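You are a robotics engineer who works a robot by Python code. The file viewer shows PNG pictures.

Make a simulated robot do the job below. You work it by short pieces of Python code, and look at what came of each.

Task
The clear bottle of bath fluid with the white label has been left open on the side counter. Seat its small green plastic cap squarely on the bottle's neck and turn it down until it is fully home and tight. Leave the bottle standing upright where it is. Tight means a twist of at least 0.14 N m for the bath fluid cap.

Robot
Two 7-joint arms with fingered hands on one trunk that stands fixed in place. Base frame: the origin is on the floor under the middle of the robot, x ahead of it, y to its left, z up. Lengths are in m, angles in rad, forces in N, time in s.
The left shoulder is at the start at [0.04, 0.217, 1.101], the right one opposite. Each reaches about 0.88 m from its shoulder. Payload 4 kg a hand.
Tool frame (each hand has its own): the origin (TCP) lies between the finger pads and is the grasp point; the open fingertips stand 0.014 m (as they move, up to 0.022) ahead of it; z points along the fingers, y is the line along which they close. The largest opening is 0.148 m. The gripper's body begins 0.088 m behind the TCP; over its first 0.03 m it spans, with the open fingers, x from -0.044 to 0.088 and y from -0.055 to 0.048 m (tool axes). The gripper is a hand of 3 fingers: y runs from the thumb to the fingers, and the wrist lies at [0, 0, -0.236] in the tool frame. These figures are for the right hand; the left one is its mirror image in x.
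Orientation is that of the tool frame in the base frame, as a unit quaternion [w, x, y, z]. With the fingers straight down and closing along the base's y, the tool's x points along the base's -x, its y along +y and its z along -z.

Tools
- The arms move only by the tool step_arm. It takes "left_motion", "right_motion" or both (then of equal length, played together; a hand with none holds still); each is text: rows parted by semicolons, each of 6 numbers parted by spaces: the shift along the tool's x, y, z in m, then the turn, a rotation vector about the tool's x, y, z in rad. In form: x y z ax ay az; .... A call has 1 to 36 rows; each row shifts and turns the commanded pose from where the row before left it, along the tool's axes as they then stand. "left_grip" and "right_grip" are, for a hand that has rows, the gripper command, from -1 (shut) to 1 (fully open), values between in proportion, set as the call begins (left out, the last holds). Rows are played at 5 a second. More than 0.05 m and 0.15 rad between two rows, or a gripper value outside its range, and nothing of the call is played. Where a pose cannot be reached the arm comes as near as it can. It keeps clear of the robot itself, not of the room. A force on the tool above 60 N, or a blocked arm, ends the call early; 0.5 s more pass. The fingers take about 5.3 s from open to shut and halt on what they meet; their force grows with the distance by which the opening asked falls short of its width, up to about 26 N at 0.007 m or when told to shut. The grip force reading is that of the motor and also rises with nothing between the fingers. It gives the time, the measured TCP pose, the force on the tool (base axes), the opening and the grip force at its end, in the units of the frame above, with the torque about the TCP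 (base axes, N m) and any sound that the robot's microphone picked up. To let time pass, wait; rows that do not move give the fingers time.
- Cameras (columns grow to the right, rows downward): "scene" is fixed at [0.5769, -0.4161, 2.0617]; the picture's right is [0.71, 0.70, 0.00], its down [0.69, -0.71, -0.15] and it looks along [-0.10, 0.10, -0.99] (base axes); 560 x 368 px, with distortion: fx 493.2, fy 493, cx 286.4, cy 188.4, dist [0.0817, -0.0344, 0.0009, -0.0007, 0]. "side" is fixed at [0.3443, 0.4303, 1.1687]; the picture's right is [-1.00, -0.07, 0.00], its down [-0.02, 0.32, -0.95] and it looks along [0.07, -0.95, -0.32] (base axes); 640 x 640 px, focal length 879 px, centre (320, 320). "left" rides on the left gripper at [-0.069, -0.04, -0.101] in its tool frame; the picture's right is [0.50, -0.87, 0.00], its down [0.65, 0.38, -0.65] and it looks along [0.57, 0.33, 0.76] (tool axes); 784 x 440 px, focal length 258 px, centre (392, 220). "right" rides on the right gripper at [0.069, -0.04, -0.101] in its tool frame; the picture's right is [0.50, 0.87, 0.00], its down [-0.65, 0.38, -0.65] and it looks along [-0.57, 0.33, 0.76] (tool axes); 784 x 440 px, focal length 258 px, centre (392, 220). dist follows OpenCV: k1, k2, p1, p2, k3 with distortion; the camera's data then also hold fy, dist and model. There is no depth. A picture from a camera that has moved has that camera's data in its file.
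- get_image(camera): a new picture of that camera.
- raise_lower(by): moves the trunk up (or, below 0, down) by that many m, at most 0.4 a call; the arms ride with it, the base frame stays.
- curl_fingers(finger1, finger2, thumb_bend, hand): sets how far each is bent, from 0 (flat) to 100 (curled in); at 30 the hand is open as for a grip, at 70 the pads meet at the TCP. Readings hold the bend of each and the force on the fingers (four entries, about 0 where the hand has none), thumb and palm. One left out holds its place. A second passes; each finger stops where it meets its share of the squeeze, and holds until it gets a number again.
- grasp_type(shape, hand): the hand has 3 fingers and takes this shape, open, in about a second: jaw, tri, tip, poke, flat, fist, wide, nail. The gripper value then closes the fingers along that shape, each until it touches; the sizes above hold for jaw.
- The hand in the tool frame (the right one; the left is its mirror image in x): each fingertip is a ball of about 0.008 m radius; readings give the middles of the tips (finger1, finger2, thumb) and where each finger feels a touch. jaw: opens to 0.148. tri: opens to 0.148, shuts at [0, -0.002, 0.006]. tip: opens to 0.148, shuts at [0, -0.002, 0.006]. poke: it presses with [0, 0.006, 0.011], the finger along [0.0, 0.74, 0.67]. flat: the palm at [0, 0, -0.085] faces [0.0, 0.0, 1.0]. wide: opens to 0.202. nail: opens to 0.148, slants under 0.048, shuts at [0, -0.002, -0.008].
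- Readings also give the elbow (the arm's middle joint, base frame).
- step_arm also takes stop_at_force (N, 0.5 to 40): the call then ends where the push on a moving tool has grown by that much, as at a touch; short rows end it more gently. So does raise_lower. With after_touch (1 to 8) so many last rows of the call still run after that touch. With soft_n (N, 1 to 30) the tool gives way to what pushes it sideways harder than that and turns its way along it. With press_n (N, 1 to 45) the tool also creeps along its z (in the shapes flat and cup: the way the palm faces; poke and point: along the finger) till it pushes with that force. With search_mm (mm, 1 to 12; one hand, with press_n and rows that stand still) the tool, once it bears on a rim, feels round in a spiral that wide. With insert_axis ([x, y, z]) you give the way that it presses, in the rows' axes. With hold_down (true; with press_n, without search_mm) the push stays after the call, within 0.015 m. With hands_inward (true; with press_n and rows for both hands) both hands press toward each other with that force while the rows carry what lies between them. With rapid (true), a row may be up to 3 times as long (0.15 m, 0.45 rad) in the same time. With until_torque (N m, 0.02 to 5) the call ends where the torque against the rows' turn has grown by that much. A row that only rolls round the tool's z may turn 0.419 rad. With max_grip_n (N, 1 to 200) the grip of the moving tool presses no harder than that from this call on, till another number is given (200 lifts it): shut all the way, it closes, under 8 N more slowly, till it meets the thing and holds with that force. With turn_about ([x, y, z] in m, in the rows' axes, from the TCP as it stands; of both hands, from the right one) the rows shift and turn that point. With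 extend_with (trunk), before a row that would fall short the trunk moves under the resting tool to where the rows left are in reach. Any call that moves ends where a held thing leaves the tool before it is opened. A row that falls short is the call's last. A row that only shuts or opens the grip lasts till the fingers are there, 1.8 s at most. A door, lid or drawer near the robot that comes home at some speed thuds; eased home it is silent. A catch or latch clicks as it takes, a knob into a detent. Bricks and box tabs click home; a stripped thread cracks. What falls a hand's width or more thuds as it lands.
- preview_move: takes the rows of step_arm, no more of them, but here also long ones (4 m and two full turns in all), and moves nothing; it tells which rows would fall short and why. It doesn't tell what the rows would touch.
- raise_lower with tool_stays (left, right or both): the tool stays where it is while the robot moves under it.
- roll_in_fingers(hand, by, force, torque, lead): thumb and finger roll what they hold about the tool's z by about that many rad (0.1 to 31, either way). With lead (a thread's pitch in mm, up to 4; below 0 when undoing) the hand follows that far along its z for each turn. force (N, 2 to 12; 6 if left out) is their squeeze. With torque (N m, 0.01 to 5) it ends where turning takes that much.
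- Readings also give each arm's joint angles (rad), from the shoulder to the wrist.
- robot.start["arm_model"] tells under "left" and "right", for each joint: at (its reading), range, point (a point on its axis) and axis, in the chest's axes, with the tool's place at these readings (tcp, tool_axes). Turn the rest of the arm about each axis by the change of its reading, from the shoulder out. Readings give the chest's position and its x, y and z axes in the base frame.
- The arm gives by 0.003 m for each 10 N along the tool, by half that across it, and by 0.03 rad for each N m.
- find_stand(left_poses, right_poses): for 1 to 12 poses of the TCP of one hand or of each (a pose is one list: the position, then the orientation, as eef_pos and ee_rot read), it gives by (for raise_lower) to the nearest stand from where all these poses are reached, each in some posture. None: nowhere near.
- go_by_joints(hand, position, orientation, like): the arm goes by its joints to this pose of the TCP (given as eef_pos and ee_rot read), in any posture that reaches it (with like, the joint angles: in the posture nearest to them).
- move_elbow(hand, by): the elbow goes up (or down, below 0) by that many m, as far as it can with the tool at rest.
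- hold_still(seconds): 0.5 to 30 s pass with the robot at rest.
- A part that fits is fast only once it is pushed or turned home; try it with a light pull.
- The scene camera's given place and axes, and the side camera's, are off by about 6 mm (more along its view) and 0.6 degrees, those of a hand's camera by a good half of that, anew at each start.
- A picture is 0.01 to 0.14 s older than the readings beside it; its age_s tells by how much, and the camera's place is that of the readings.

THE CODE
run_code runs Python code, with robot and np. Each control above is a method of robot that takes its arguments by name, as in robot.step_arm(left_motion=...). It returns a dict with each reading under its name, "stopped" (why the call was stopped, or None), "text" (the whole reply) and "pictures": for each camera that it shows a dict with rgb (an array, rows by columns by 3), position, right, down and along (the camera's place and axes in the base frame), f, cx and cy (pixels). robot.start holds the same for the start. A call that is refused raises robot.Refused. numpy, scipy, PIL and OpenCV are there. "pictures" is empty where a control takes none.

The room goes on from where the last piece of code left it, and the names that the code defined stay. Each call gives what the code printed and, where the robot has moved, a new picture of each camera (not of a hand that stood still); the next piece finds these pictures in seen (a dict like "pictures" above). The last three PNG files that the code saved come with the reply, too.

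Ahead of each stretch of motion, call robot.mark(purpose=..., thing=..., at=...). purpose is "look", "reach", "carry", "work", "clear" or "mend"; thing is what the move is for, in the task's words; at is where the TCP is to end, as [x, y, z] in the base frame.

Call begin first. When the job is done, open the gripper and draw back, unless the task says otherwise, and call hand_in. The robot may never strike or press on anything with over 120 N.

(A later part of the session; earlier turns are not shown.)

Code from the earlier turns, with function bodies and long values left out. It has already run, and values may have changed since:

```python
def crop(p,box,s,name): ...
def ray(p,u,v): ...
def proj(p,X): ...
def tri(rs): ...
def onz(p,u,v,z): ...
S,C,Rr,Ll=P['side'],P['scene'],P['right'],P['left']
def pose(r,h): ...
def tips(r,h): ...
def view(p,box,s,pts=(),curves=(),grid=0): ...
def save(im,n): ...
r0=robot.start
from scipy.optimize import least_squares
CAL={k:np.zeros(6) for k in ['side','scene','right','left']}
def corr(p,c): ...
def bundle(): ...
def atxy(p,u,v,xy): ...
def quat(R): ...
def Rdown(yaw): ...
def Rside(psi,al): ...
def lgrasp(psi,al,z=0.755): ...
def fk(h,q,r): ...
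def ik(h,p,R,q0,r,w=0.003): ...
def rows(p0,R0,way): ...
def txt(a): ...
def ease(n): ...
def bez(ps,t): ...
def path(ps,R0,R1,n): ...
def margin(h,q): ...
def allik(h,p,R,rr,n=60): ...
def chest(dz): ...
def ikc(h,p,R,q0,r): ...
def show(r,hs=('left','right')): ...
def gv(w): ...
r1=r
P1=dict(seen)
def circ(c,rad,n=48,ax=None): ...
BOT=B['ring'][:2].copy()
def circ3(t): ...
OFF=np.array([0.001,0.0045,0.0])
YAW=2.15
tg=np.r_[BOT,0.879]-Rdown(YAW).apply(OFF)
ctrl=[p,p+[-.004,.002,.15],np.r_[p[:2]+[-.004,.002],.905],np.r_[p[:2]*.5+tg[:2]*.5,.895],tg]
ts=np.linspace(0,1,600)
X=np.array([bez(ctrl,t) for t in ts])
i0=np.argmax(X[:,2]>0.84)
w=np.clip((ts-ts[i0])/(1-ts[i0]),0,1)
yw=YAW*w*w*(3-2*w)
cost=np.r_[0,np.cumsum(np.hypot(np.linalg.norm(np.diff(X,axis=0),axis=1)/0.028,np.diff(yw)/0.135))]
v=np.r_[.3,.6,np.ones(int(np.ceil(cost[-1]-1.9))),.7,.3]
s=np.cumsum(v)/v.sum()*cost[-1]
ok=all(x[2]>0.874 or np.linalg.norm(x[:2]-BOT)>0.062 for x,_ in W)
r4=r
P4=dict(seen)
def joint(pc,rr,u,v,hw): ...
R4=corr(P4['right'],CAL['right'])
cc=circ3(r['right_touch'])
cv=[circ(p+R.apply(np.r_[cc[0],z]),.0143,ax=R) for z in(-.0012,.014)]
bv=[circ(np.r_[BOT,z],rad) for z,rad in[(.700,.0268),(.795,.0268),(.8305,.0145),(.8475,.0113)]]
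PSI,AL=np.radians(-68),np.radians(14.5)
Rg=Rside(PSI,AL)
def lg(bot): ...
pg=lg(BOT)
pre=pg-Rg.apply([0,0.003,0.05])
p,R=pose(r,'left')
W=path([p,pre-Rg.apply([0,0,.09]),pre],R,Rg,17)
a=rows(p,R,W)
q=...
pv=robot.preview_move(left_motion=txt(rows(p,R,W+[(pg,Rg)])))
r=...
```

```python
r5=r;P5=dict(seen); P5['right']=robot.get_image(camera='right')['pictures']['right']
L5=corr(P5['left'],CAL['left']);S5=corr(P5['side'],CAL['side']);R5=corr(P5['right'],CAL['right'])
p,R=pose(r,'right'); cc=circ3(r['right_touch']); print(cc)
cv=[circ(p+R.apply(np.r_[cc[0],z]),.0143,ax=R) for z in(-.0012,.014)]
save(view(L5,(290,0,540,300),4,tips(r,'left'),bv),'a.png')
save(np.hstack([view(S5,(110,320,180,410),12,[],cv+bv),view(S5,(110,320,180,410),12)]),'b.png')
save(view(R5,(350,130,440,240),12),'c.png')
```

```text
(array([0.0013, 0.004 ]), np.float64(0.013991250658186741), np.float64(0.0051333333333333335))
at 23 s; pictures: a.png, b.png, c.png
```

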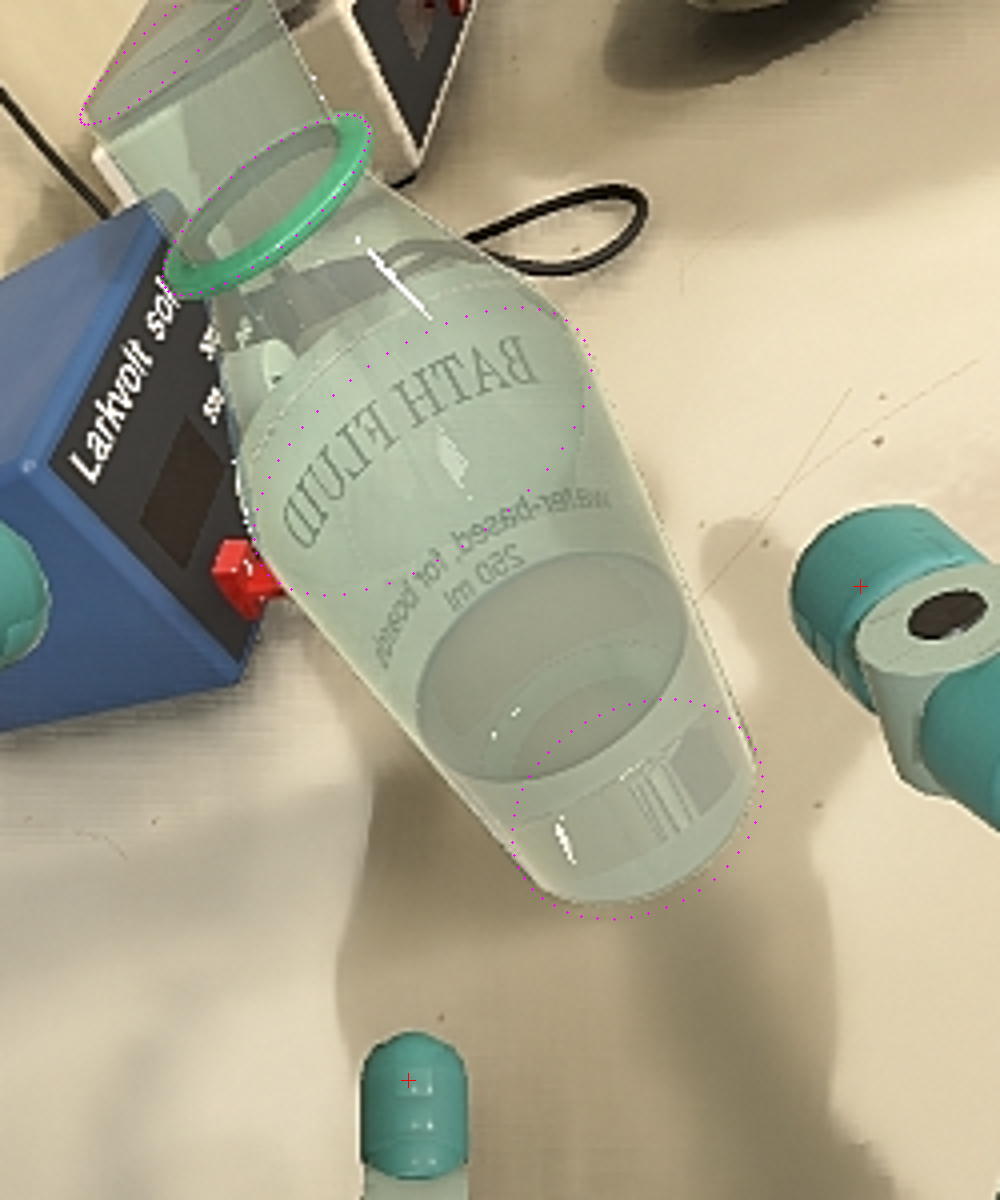

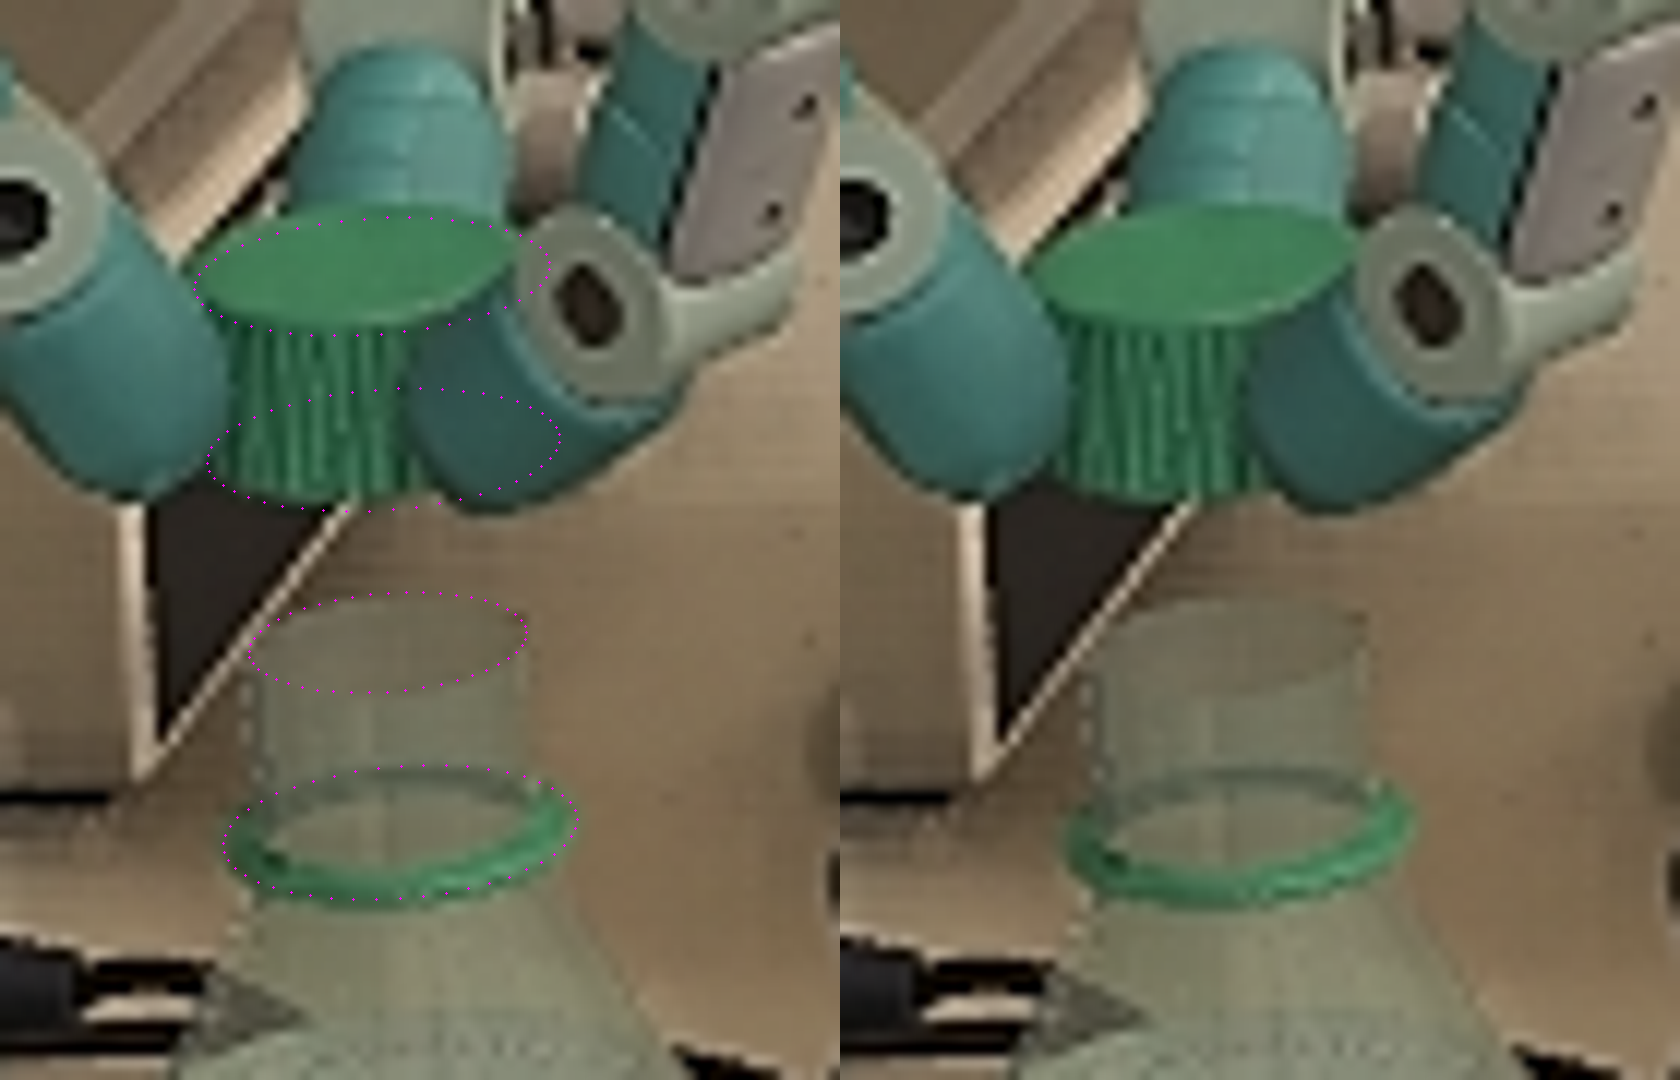

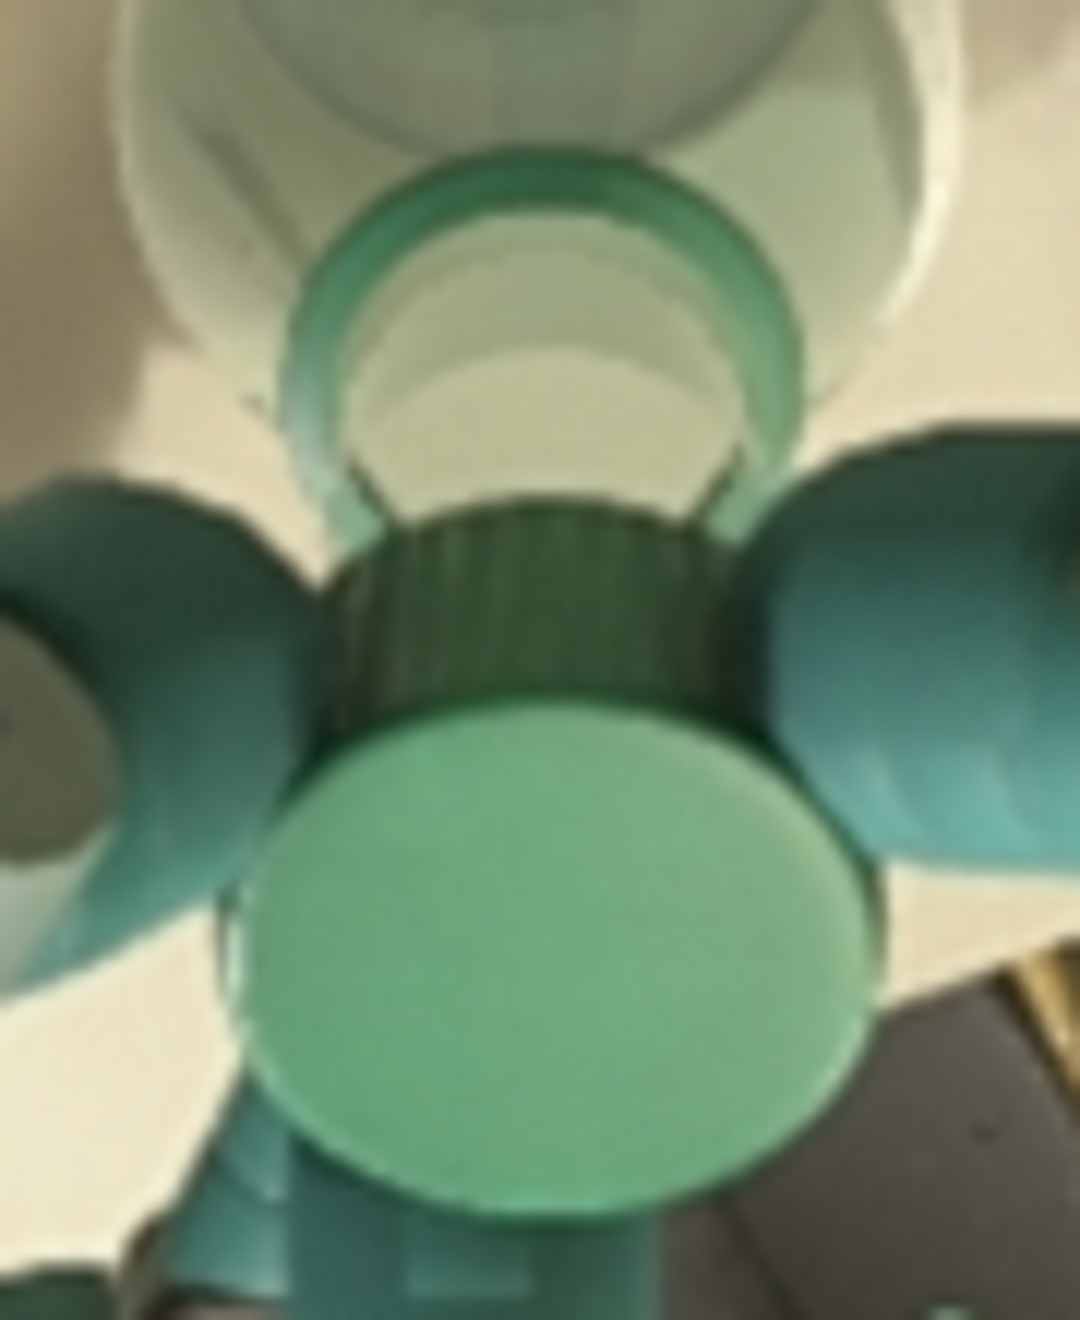

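```python
pg[2]=0.7675
W=path([pre,pg-Rg.apply([0,0.003,0.008]),pg],Rg,Rg,7); a=rows(pre,Rg,W)
r=robot.step_arm(left_motion=txt(a),stop_at_force=4); show(r,['left'])
p,R=pose(r,'left'); print('bottle in tool',R.inv().apply(np.r_[BOT,p[2]]-p))
if r['stopped'] is None and max(r['left_finger forces'])<0.4:
    r=robot.curl_fingers(hand='left',finger1=57,finger2=57,thumb_bend=45.5); show(r,['left'])
    p,R=pose(r,'left'); print('bottle in tool',R.inv().apply(np.r_[BOT,p[2]]-p))
def look():
    return {k:corr(robot.get_image(camera=k)['pictures'][k],CAL[k]) for k in('side','right','left')}
V=look()
save(view(V['side'],(80,320,240,520),6,[],bv),'a.png');save(view(V['right'],(300,50,480,250),6,[],bv),'b.png');save(view(V['left'],(200,0,600,350),3,[],bv),'c.png')
```

```text
stopped: None t 25.3
  time_s: 25.3
  left_eef_pos: [0.5971, -0.3554, 0.7691]
  left_ee_rot: [0.509, 0.441, 0.655, -0.343]
  left_force: [-0.6, 0.9, -0.5]
  left_ft_torque: [-0.02, 0.03, -0.03]
  left_opening: 0.0995
  left_grasp_force: 0.0
  left_shape: jaw
  left_bend: [43.0, 43.0, 44.0]
  left_finger forces: [0.1, 0.0, 0.0, 0.1, 0.1, 0.1]
  left_fingertips: [[-0.0509, 0.0291, 0.0054], [0.0499, 0.0294, 0.0063], [0.0001, -0.0579, 0.0068]]
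  left_joint angles: [1.454, -0.227, -1.709, 0.99, -2.061, 0.115, -1.169]
  left_elbow: [0.3859, 0.1055, 0.8721]
  left joints allow a turn about the tool's z of: [2.793, -2.967]
  trunk travel left (down, up): [-0.091, 0.415]
  chest position: [0.0053, -0.0014, 0.9193]
  chest axes: [[1.0, 0.0, -0.0053], [0.0, 1.0, 0.0015], [0.0053, -0.0015, 1.0]]
bottle in tool [-0.0005 -0.0189  0.0019]
stopped: None t 27.6
  time_s: 27.6
  left_eef_pos: [0.5964, -0.3527, 0.7683]
  left_ee_rot: [0.509, 0.441, 0.655, -0.343]
  left_force: [-0.9, -0.6, 0.8]
  left_mean force: [0.13, -0.04, -0.06]
  left_ft_torque: [0.03, -0.03, 0.0]
  left_opening: 0.0621
  left_grasp_force: 0.1
  left_shape: fingers
  left_bend: [56.0, 56.0, 45.0]
  left_finger forces: [0.1, 0.1, 0.0, 0.0, 0.0, 0.0]
  left_fingertips: [[-0.0287, 0.0171, 0.0063], [0.029, 0.0166, 0.0062], [0.0001, -0.0536, 0.0054]]
  left_joint angles: [1.438, -0.218, -1.682, 1.005, -2.098, 0.138, -1.173]
  left_elbow: [0.3863, 0.1064, 0.8702]
  trunk travel left (down, up): [-0.091, 0.415]
  chest position: [0.0054, -0.0013, 0.9193]
  chest axes: [[1.0, 0.0, -0.0053], [0.0, 1.0, 0.0015], [0.0053, -0.0015, 1.0]]
bottle in tool [-0.0012 -0.0193  0.0046]
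at 28 s; pictures: scene, left, side, a.png, b.png, c.png
```

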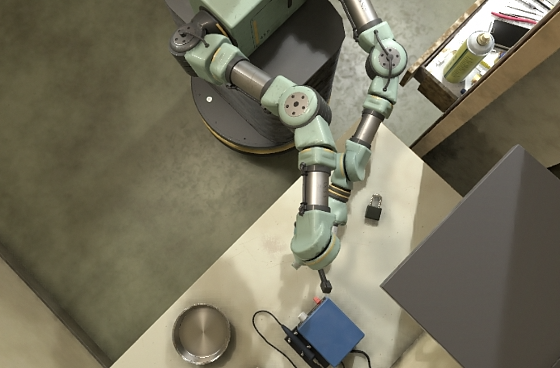

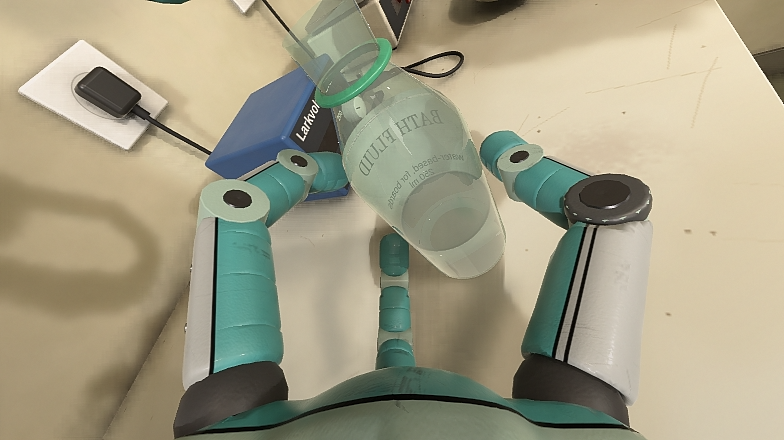

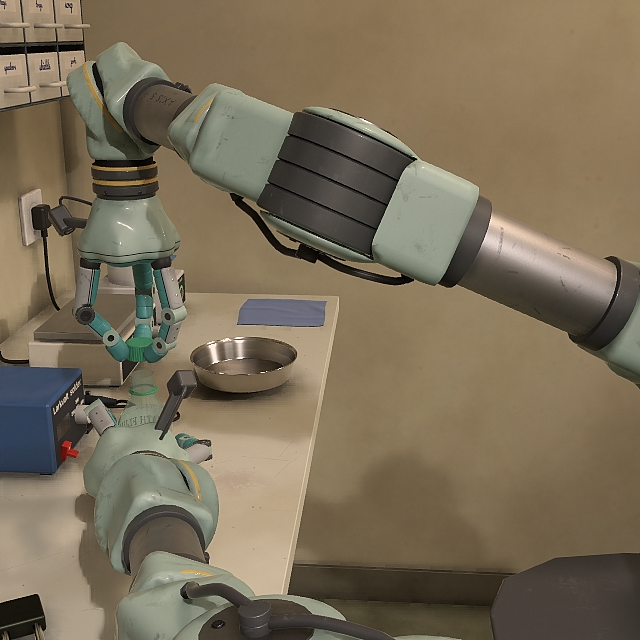

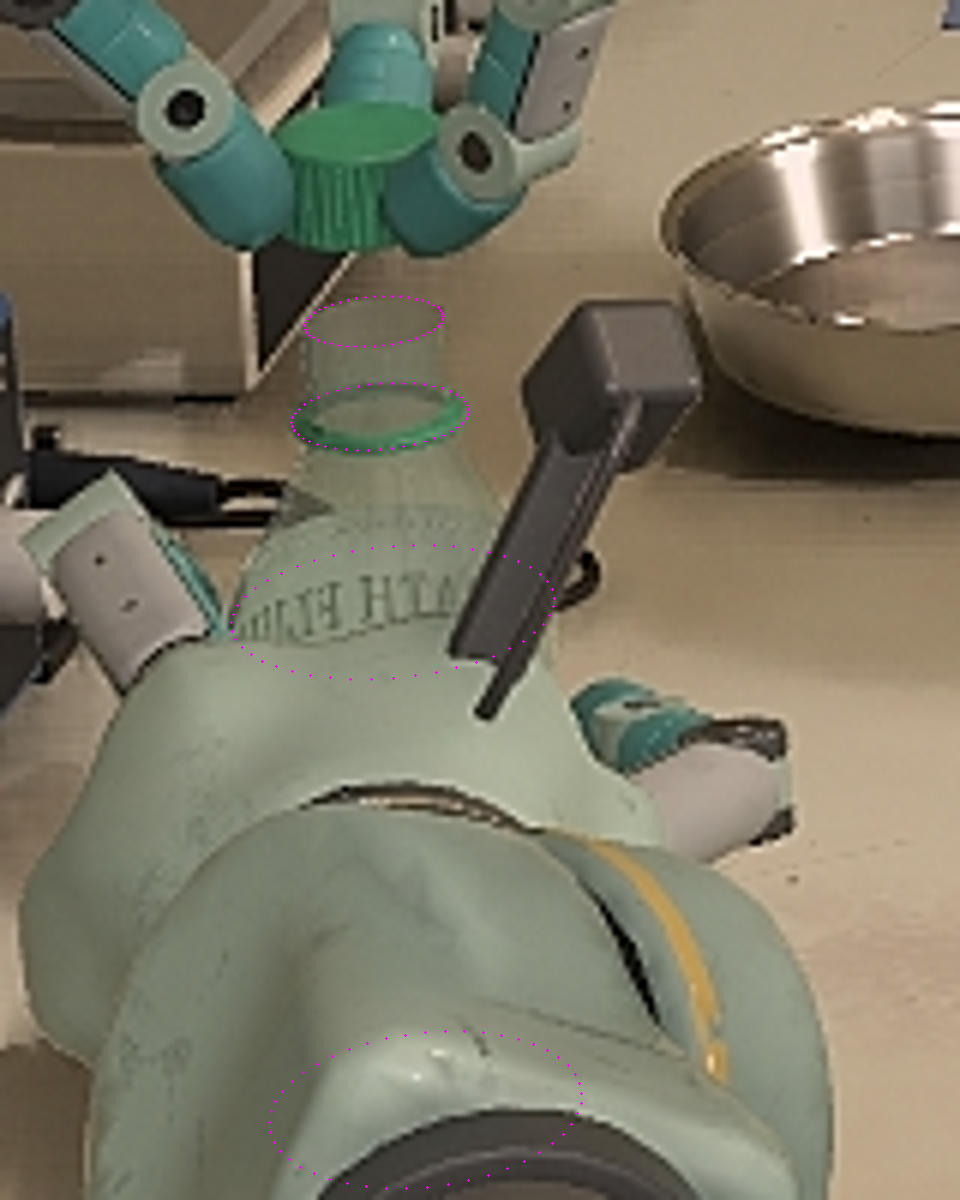

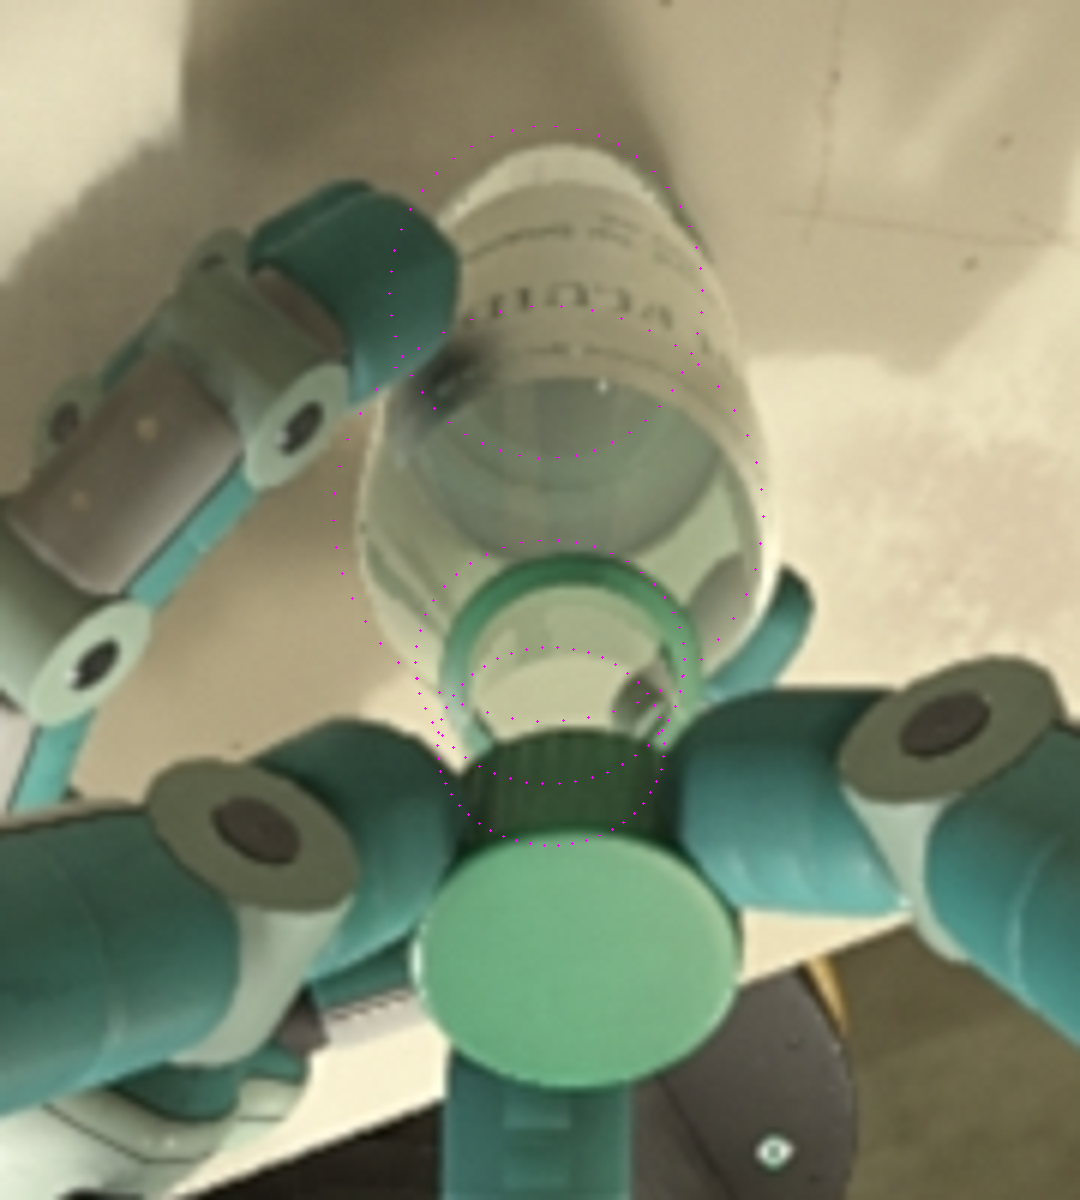

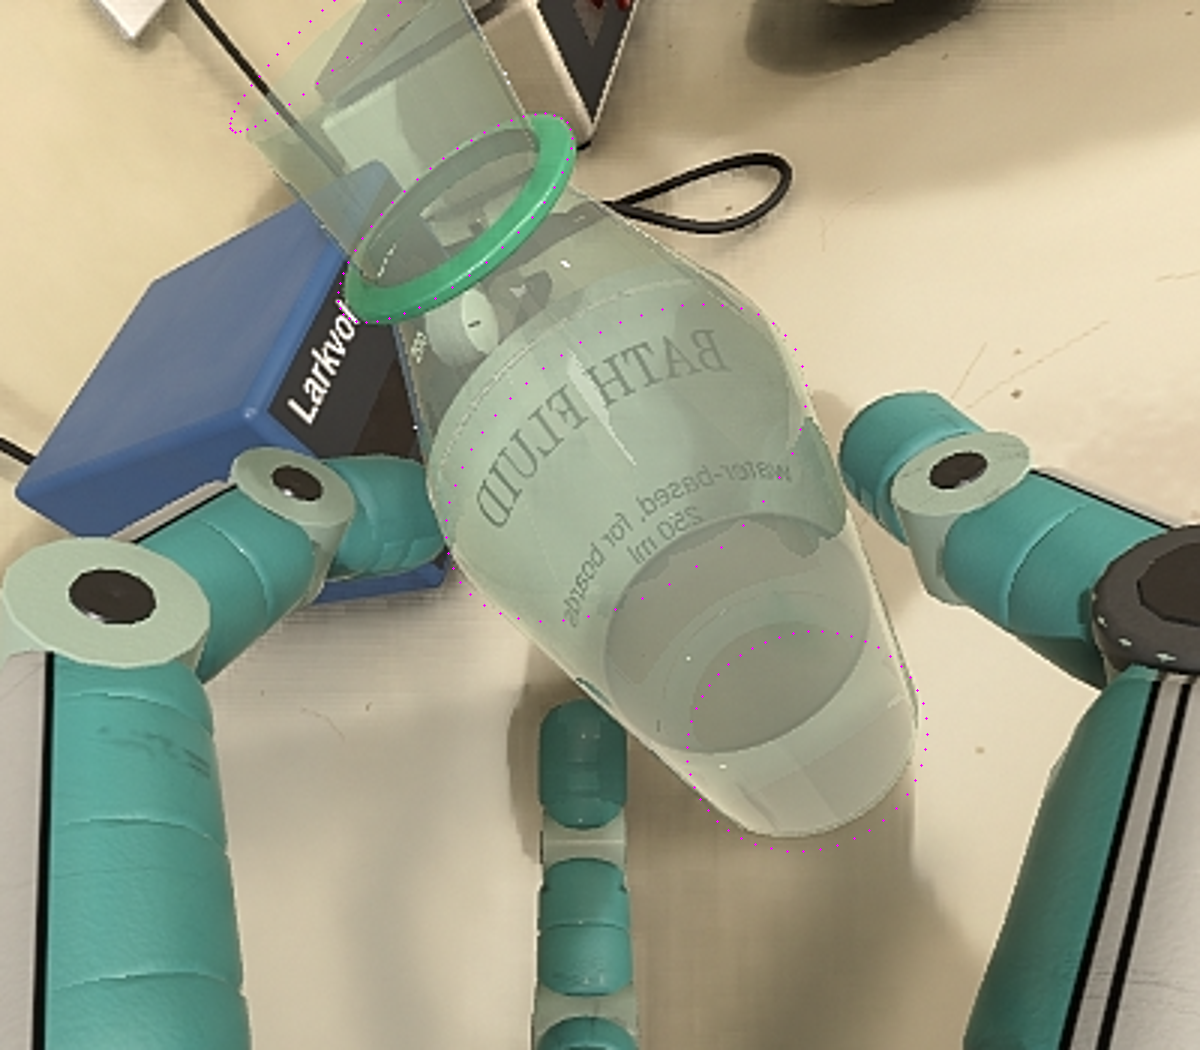

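```python
robot.mark(purpose='work',thing='bottle of bath fluid',at=list(map(float,pg)))
r=robot.curl_fingers(hand='left',finger1=60.5,finger2=60.5,thumb_bend=49); show(r)
V=look()
save(view(V['side'],(110,320,180,410),12,[],bv),'a.png');save(view(V['right'],(300,50,480,250),6,[],bv),'b.png');save(view(V['left'],(200,0,600,350),3,[],bv),'c.png')
```

```text
stopped: None t 29.0
  time_s: 29.0
  left_eef_pos: [0.5961, -0.3524, 0.7687]
  left_ee_rot: [0.509, 0.441, 0.655, -0.343]
  left_force: [-0.1, 0.8, -0.8]
  left_mean force: [-0.54, -0.08, -0.03]
  left_ft_torque: [-0.01, 0.04, 0.01]
  left_opening: 0.0522
  left_grasp_force: 10.9
  left_shape: fingers
  left_bend: [59.0, 59.0, 49.0]
  left_finger forces: [5.4, 5.7, 0.0, 0.1, 11.4, 0.0]
  left_fingertips: [[-0.0246, 0.0149, 0.0063], [0.0248, 0.0151, 0.0066], [0.0001, -0.0475, 0.0054]]
  left_touch: [[-0.0244, 0.0098, 0.0074], [0.0242, 0.0092, 0.0068], [-0.0001, -0.0424, 0.007]]
  left_joint angles: [1.436, -0.216, -1.679, 1.007, -2.101, 0.14, -1.173]
  left_elbow: [0.3867, 0.1093, 0.8703]
  right_eef_pos: [0.5825, -0.3621, 0.8781]
  right_ee_rot: [0.001, 0.879, -0.477, 0.001]
  right_force: [-0.5, -0.7, -0.2]
  right_mean force: [-0.1, 0.26, -0.3]
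  right_ft_torque: [0.04, -0.02, 0.01]
  right_opening: 0.0246
  right_grasp_force: 25.7
  right_shape: jaw
  right_bend: [63.0, 64.0, 65.0]
  right_finger forces: [26.0, 21.6, 0.1, 0.0, 20.8, 0.0]
  right_fingertips: [[0.0185, 0.0107, 0.0054], [-0.0166, 0.0101, 0.0043], [0.0004, -0.0148, 0.0058]]
  right_touch: [[0.0137, 0.0089, 0.0055], [-0.0131, 0.0087, 0.0048], [0.0013, -0.0104, 0.0045]]
  right_joint angles: [2.018, -0.19, 1.78, 1.037, 0.429, 2.082, -2.11]
  right_elbow: [0.3706, -0.179, 1.0752]
  trunk travel left (down, up): [-0.091, 0.415]
  chest position: [0.0053, -0.0013, 0.9193]
  chest axes: [[1.0, 0.0, -0.0052], [0.0, 1.0, 0.0014], [0.0052, -0.0014, 1.0]]
at 29 s; pictures: scene, left, side, a.png, b.png, c.png
```

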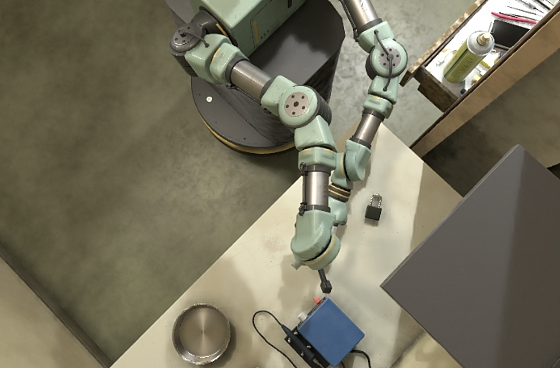

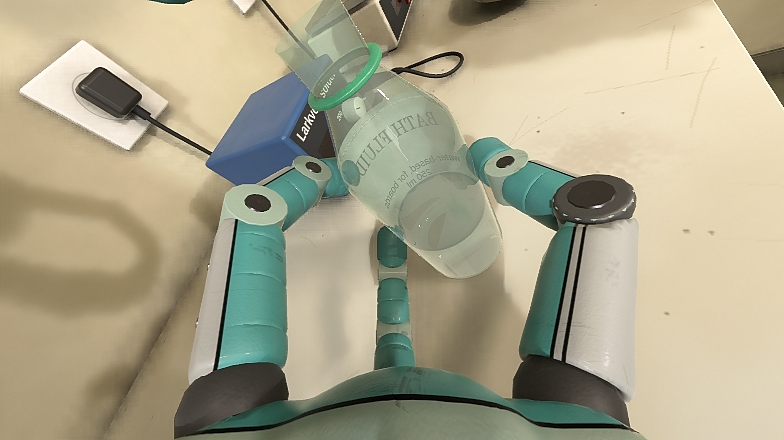

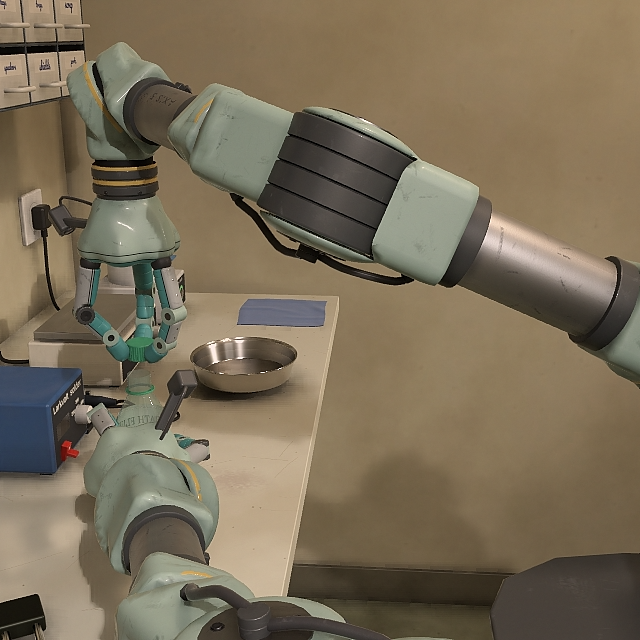

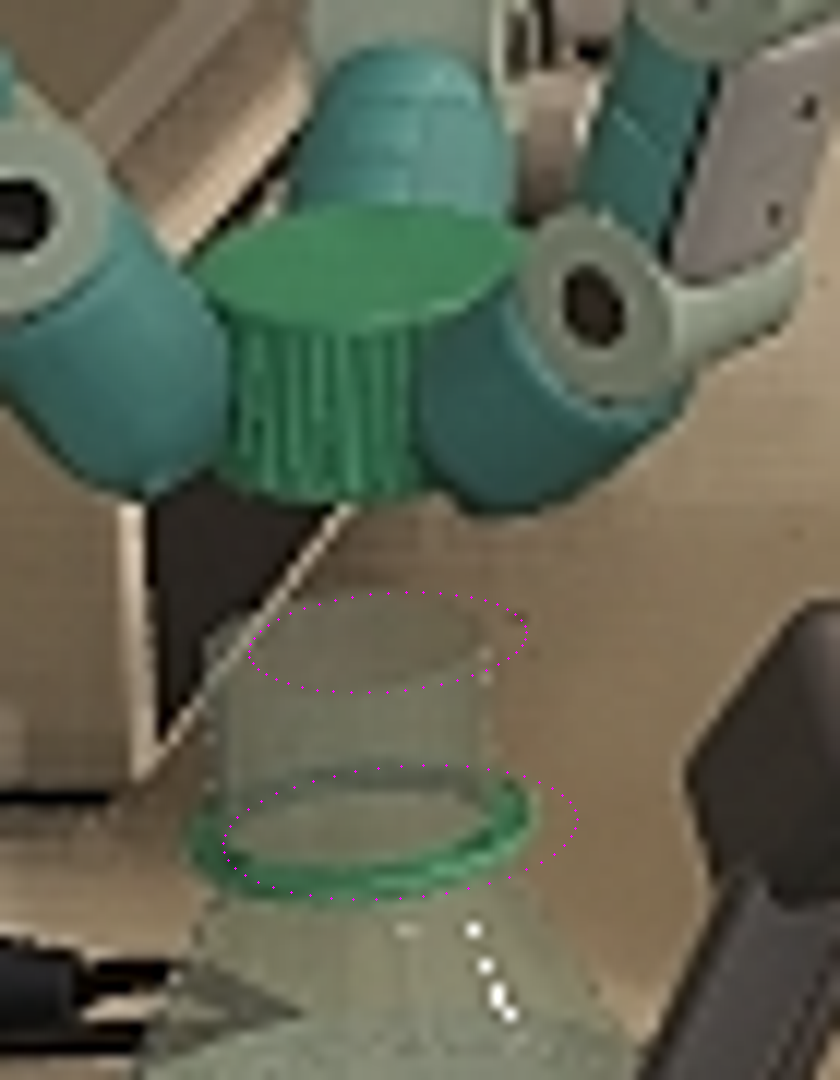

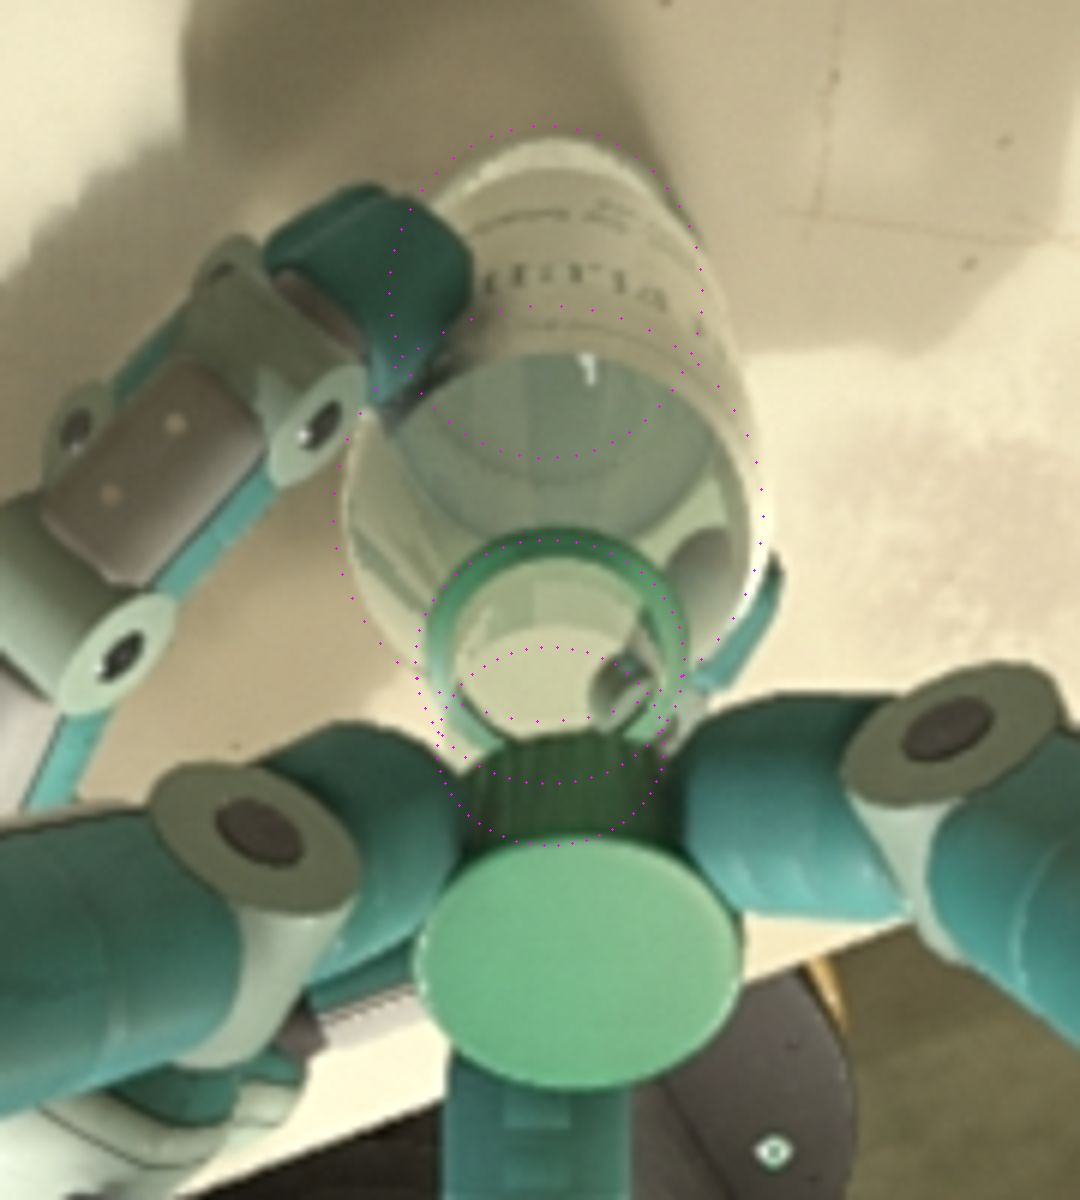

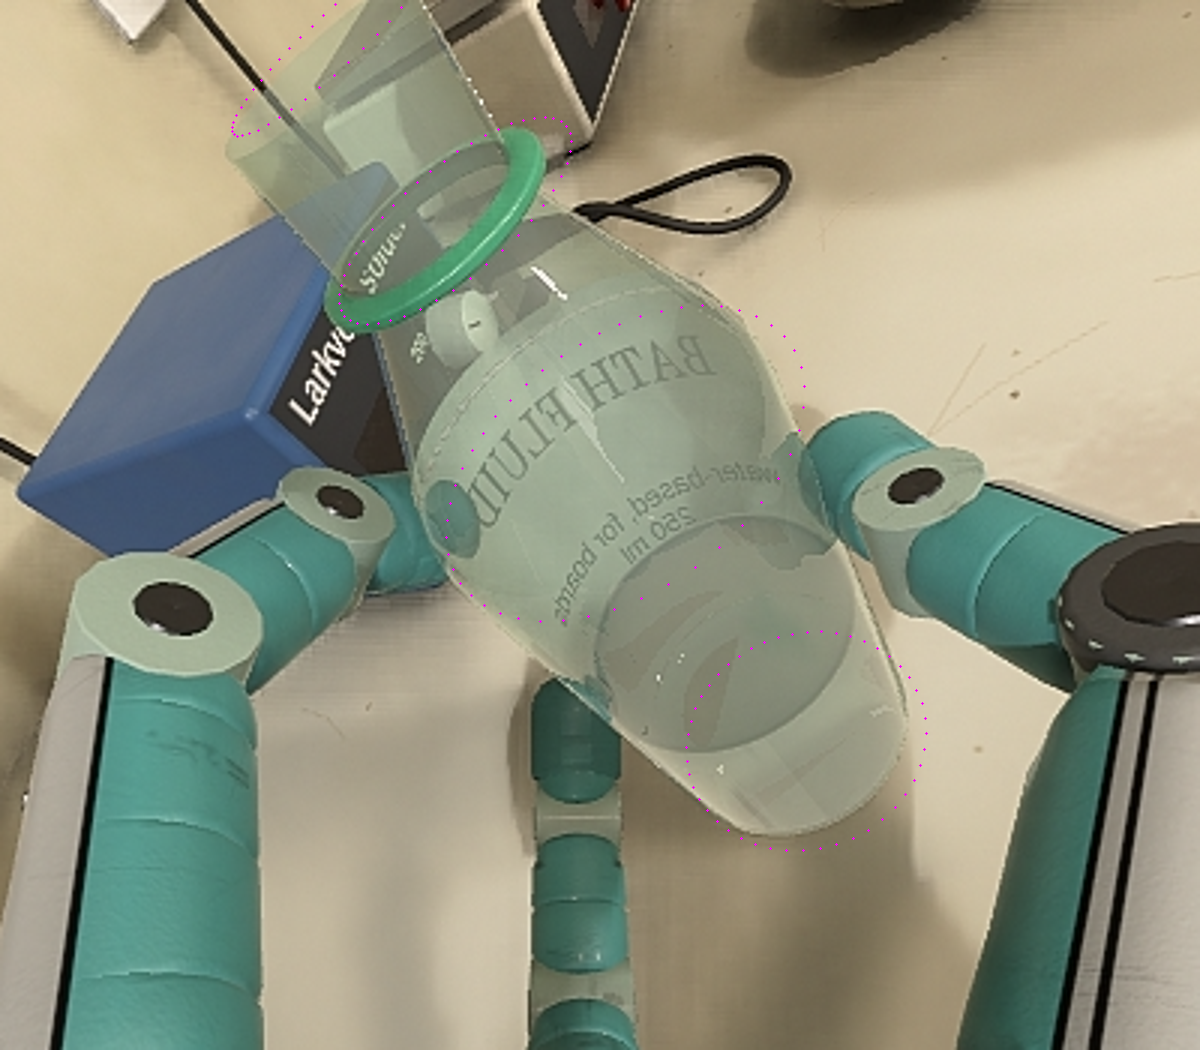

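```python
def ext(pc,X,rad):
    U=np.array([proj(pc,x) for x in circ(X,rad,120)]); return np.array([U[:,0].min(),U[:,0].max(),U[:,1].min(),U[:,1].max()])
def fitc(ms,X0,rad,tube=0):
    def f(x):
        o=[]
        for pc,box,s,m in ms:
            e=ext(pc,x[:3],x[3]); t=tube*pc['f']/((x[:3]-pc['position'])@pc['along']); e+=np.array([-t,t,-t,t])
            for i,v in enumerate(m):
                if v is not None: o.append(e[i]-(box[i//2]+v/s))
        return o
    o=least_squares(f,np.r_[X0,rad],x_scale=.001); return o.x,np.round(o.fun,1)
ring,e=fitc([(V['side'],(110,320),12,(186,537,760,903)),(V['right'],(300,50),6,(425,691,526,None))],np.r_[BOT,.83],.013,.0014); print(ring,e)
capm,e=fitc([(V['side'],(110,320),12,(186,None,204,331)),(V['right'],(300,50),6,(414,745,832,1091))],np.r_[BOT,.88],.0143); print(capm,e)
p,R=pose(r,'right'); print(R.inv().apply(capm[:3]-p),circ3(r['right_touch']), ring[:2]-capm[:2])
pL,RL=pose(r,'left'); print(pL+RL.apply([0,-.0164,.005]))
```

```text
[ 0.5826 -0.366   0.8304  0.0126] [ 1.9  0.9 -0.9 -0.3 -0.4 -1.1 -1.2]
[ 0.5785 -0.3657  0.8807  0.014 ] [ 2.4 -0.1 -1.1 -0.9 -0.1 -0.7 -0.1]
[ 0.0008  0.0054 -0.0026] (array([0.0003, 0.0039]), np.float64(0.014284685893838215), np.float64(0.004933333333333334)) [ 0.0041 -0.0003]
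[ 0.5827 -0.3631  0.7675]
at 29 s; pictures: none, as the robot has not moved
```

```python
p,R=pose(r,'right'); d=np.array([0.0031,0,0])
tg=p+d+[0,0,-0.031]
robot.mark(purpose='carry',thing='green cap',at=list(map(float,p+d+[0,0,-0.026])))
W=[(p+d*f+[0,0,-z],R) for f,z in [(.5,.002),(.9,.006),(1,.010),(1,.013),(1,.0155)]+[(1,z) for z in np.arange(.017,.0311,.0014)]]
r=robot.step_arm(right_motion=txt(rows(p,R,W)),stop_at_force=3); show(r)
V=look()
save(view(V['side'],(110,340,180,430),12,[],bv),'a.png');save(view(V['right'],(300,50,480,250),6),'b.png');save(view(V['left'],(130,0,530,200),4),'c.png')
```

```text
stopped: stopped in row 16 (right hand): the force on the tool changed by as much as was asked; the commanded pose now lies on the row's line, as far along as the tool got t 32.7
  time_s: 32.7
  left_eef_pos: [0.5962, -0.3526, 0.7688]
  left_ee_rot: [0.509, 0.441, 0.655, -0.343]
  left_force: [0.0, -0.2, 0.5]
  left_ft_torque: [0.0, -0.02, 0.0]
  left_opening: 0.0522
  left_grasp_force: 11.4
  left_shape: fingers
  left_bend: [59.0, 59.0, 49.0]
  left_finger forces: [5.5, 5.9, 0.0, 0.0, 11.2, 0.0]
  left_fingertips: [[-0.0246, 0.0149, 0.0063], [0.0248, 0.0151, 0.0066], [0.0001, -0.0475, 0.0054]]
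  left_touch: [[-0.0241, 0.0076, 0.0072], [0.0244, 0.0096, 0.0067], [-0.0004, -0.0428, 0.007]]
  left_joint angles: [1.438, -0.218, -1.681, 1.005, -2.1, 0.14, -1.173]
  left_elbow: [0.3867, 0.1093, 0.8703]
  right_eef_pos: [0.586, -0.3635, 0.8517]
  right_ee_rot: [0.0, 0.879, -0.477, 0.001]
  right_force: [0.0, 1.4, 0.0]
  right_ft_torque: [0.08, 0.04, -0.03]
  right_opening: 0.0245
  right_grasp_force: 26.0
  right_shape: jaw
  right_bend: [63.0, 64.0, 65.0]
  right_finger forces: [26.0, 21.9, 0.0, 0.1, 20.3, 0.1]
  right_fingertips: [[0.0185, 0.0107, 0.0054], [-0.0166, 0.0101, 0.0043], [0.0004, -0.0148, 0.0058]]
  right_touch: [[0.0136, 0.0095, 0.0035], [-0.0116, 0.0093, 0.0048], [0.0019, -0.0098, 0.0051]]
  right_joint angles: [1.972, -0.201, 1.777, 1.072, 0.497, 2.025, -2.098]
  right_elbow: [0.3784, -0.175, 1.0564]
  right joints allow a turn about the tool's z of: [5.76, -1.396]
  trunk travel left (down, up): [-0.091, 0.414]
  chest position: [0.0053, -0.0013, 0.9192]
  chest axes: [[1.0, 0.0, -0.0053], [0.0, 1.0, 0.0014], [0.0053, -0.0014, 1.0]]
  stopped in row 16 (right hand): the force on the tool changed by as much as was asked; the commanded pose now lies on the row's line, as far along as the tool got
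at 33 s; pictures: scene, right, side, a.png, b.png, c.png
```

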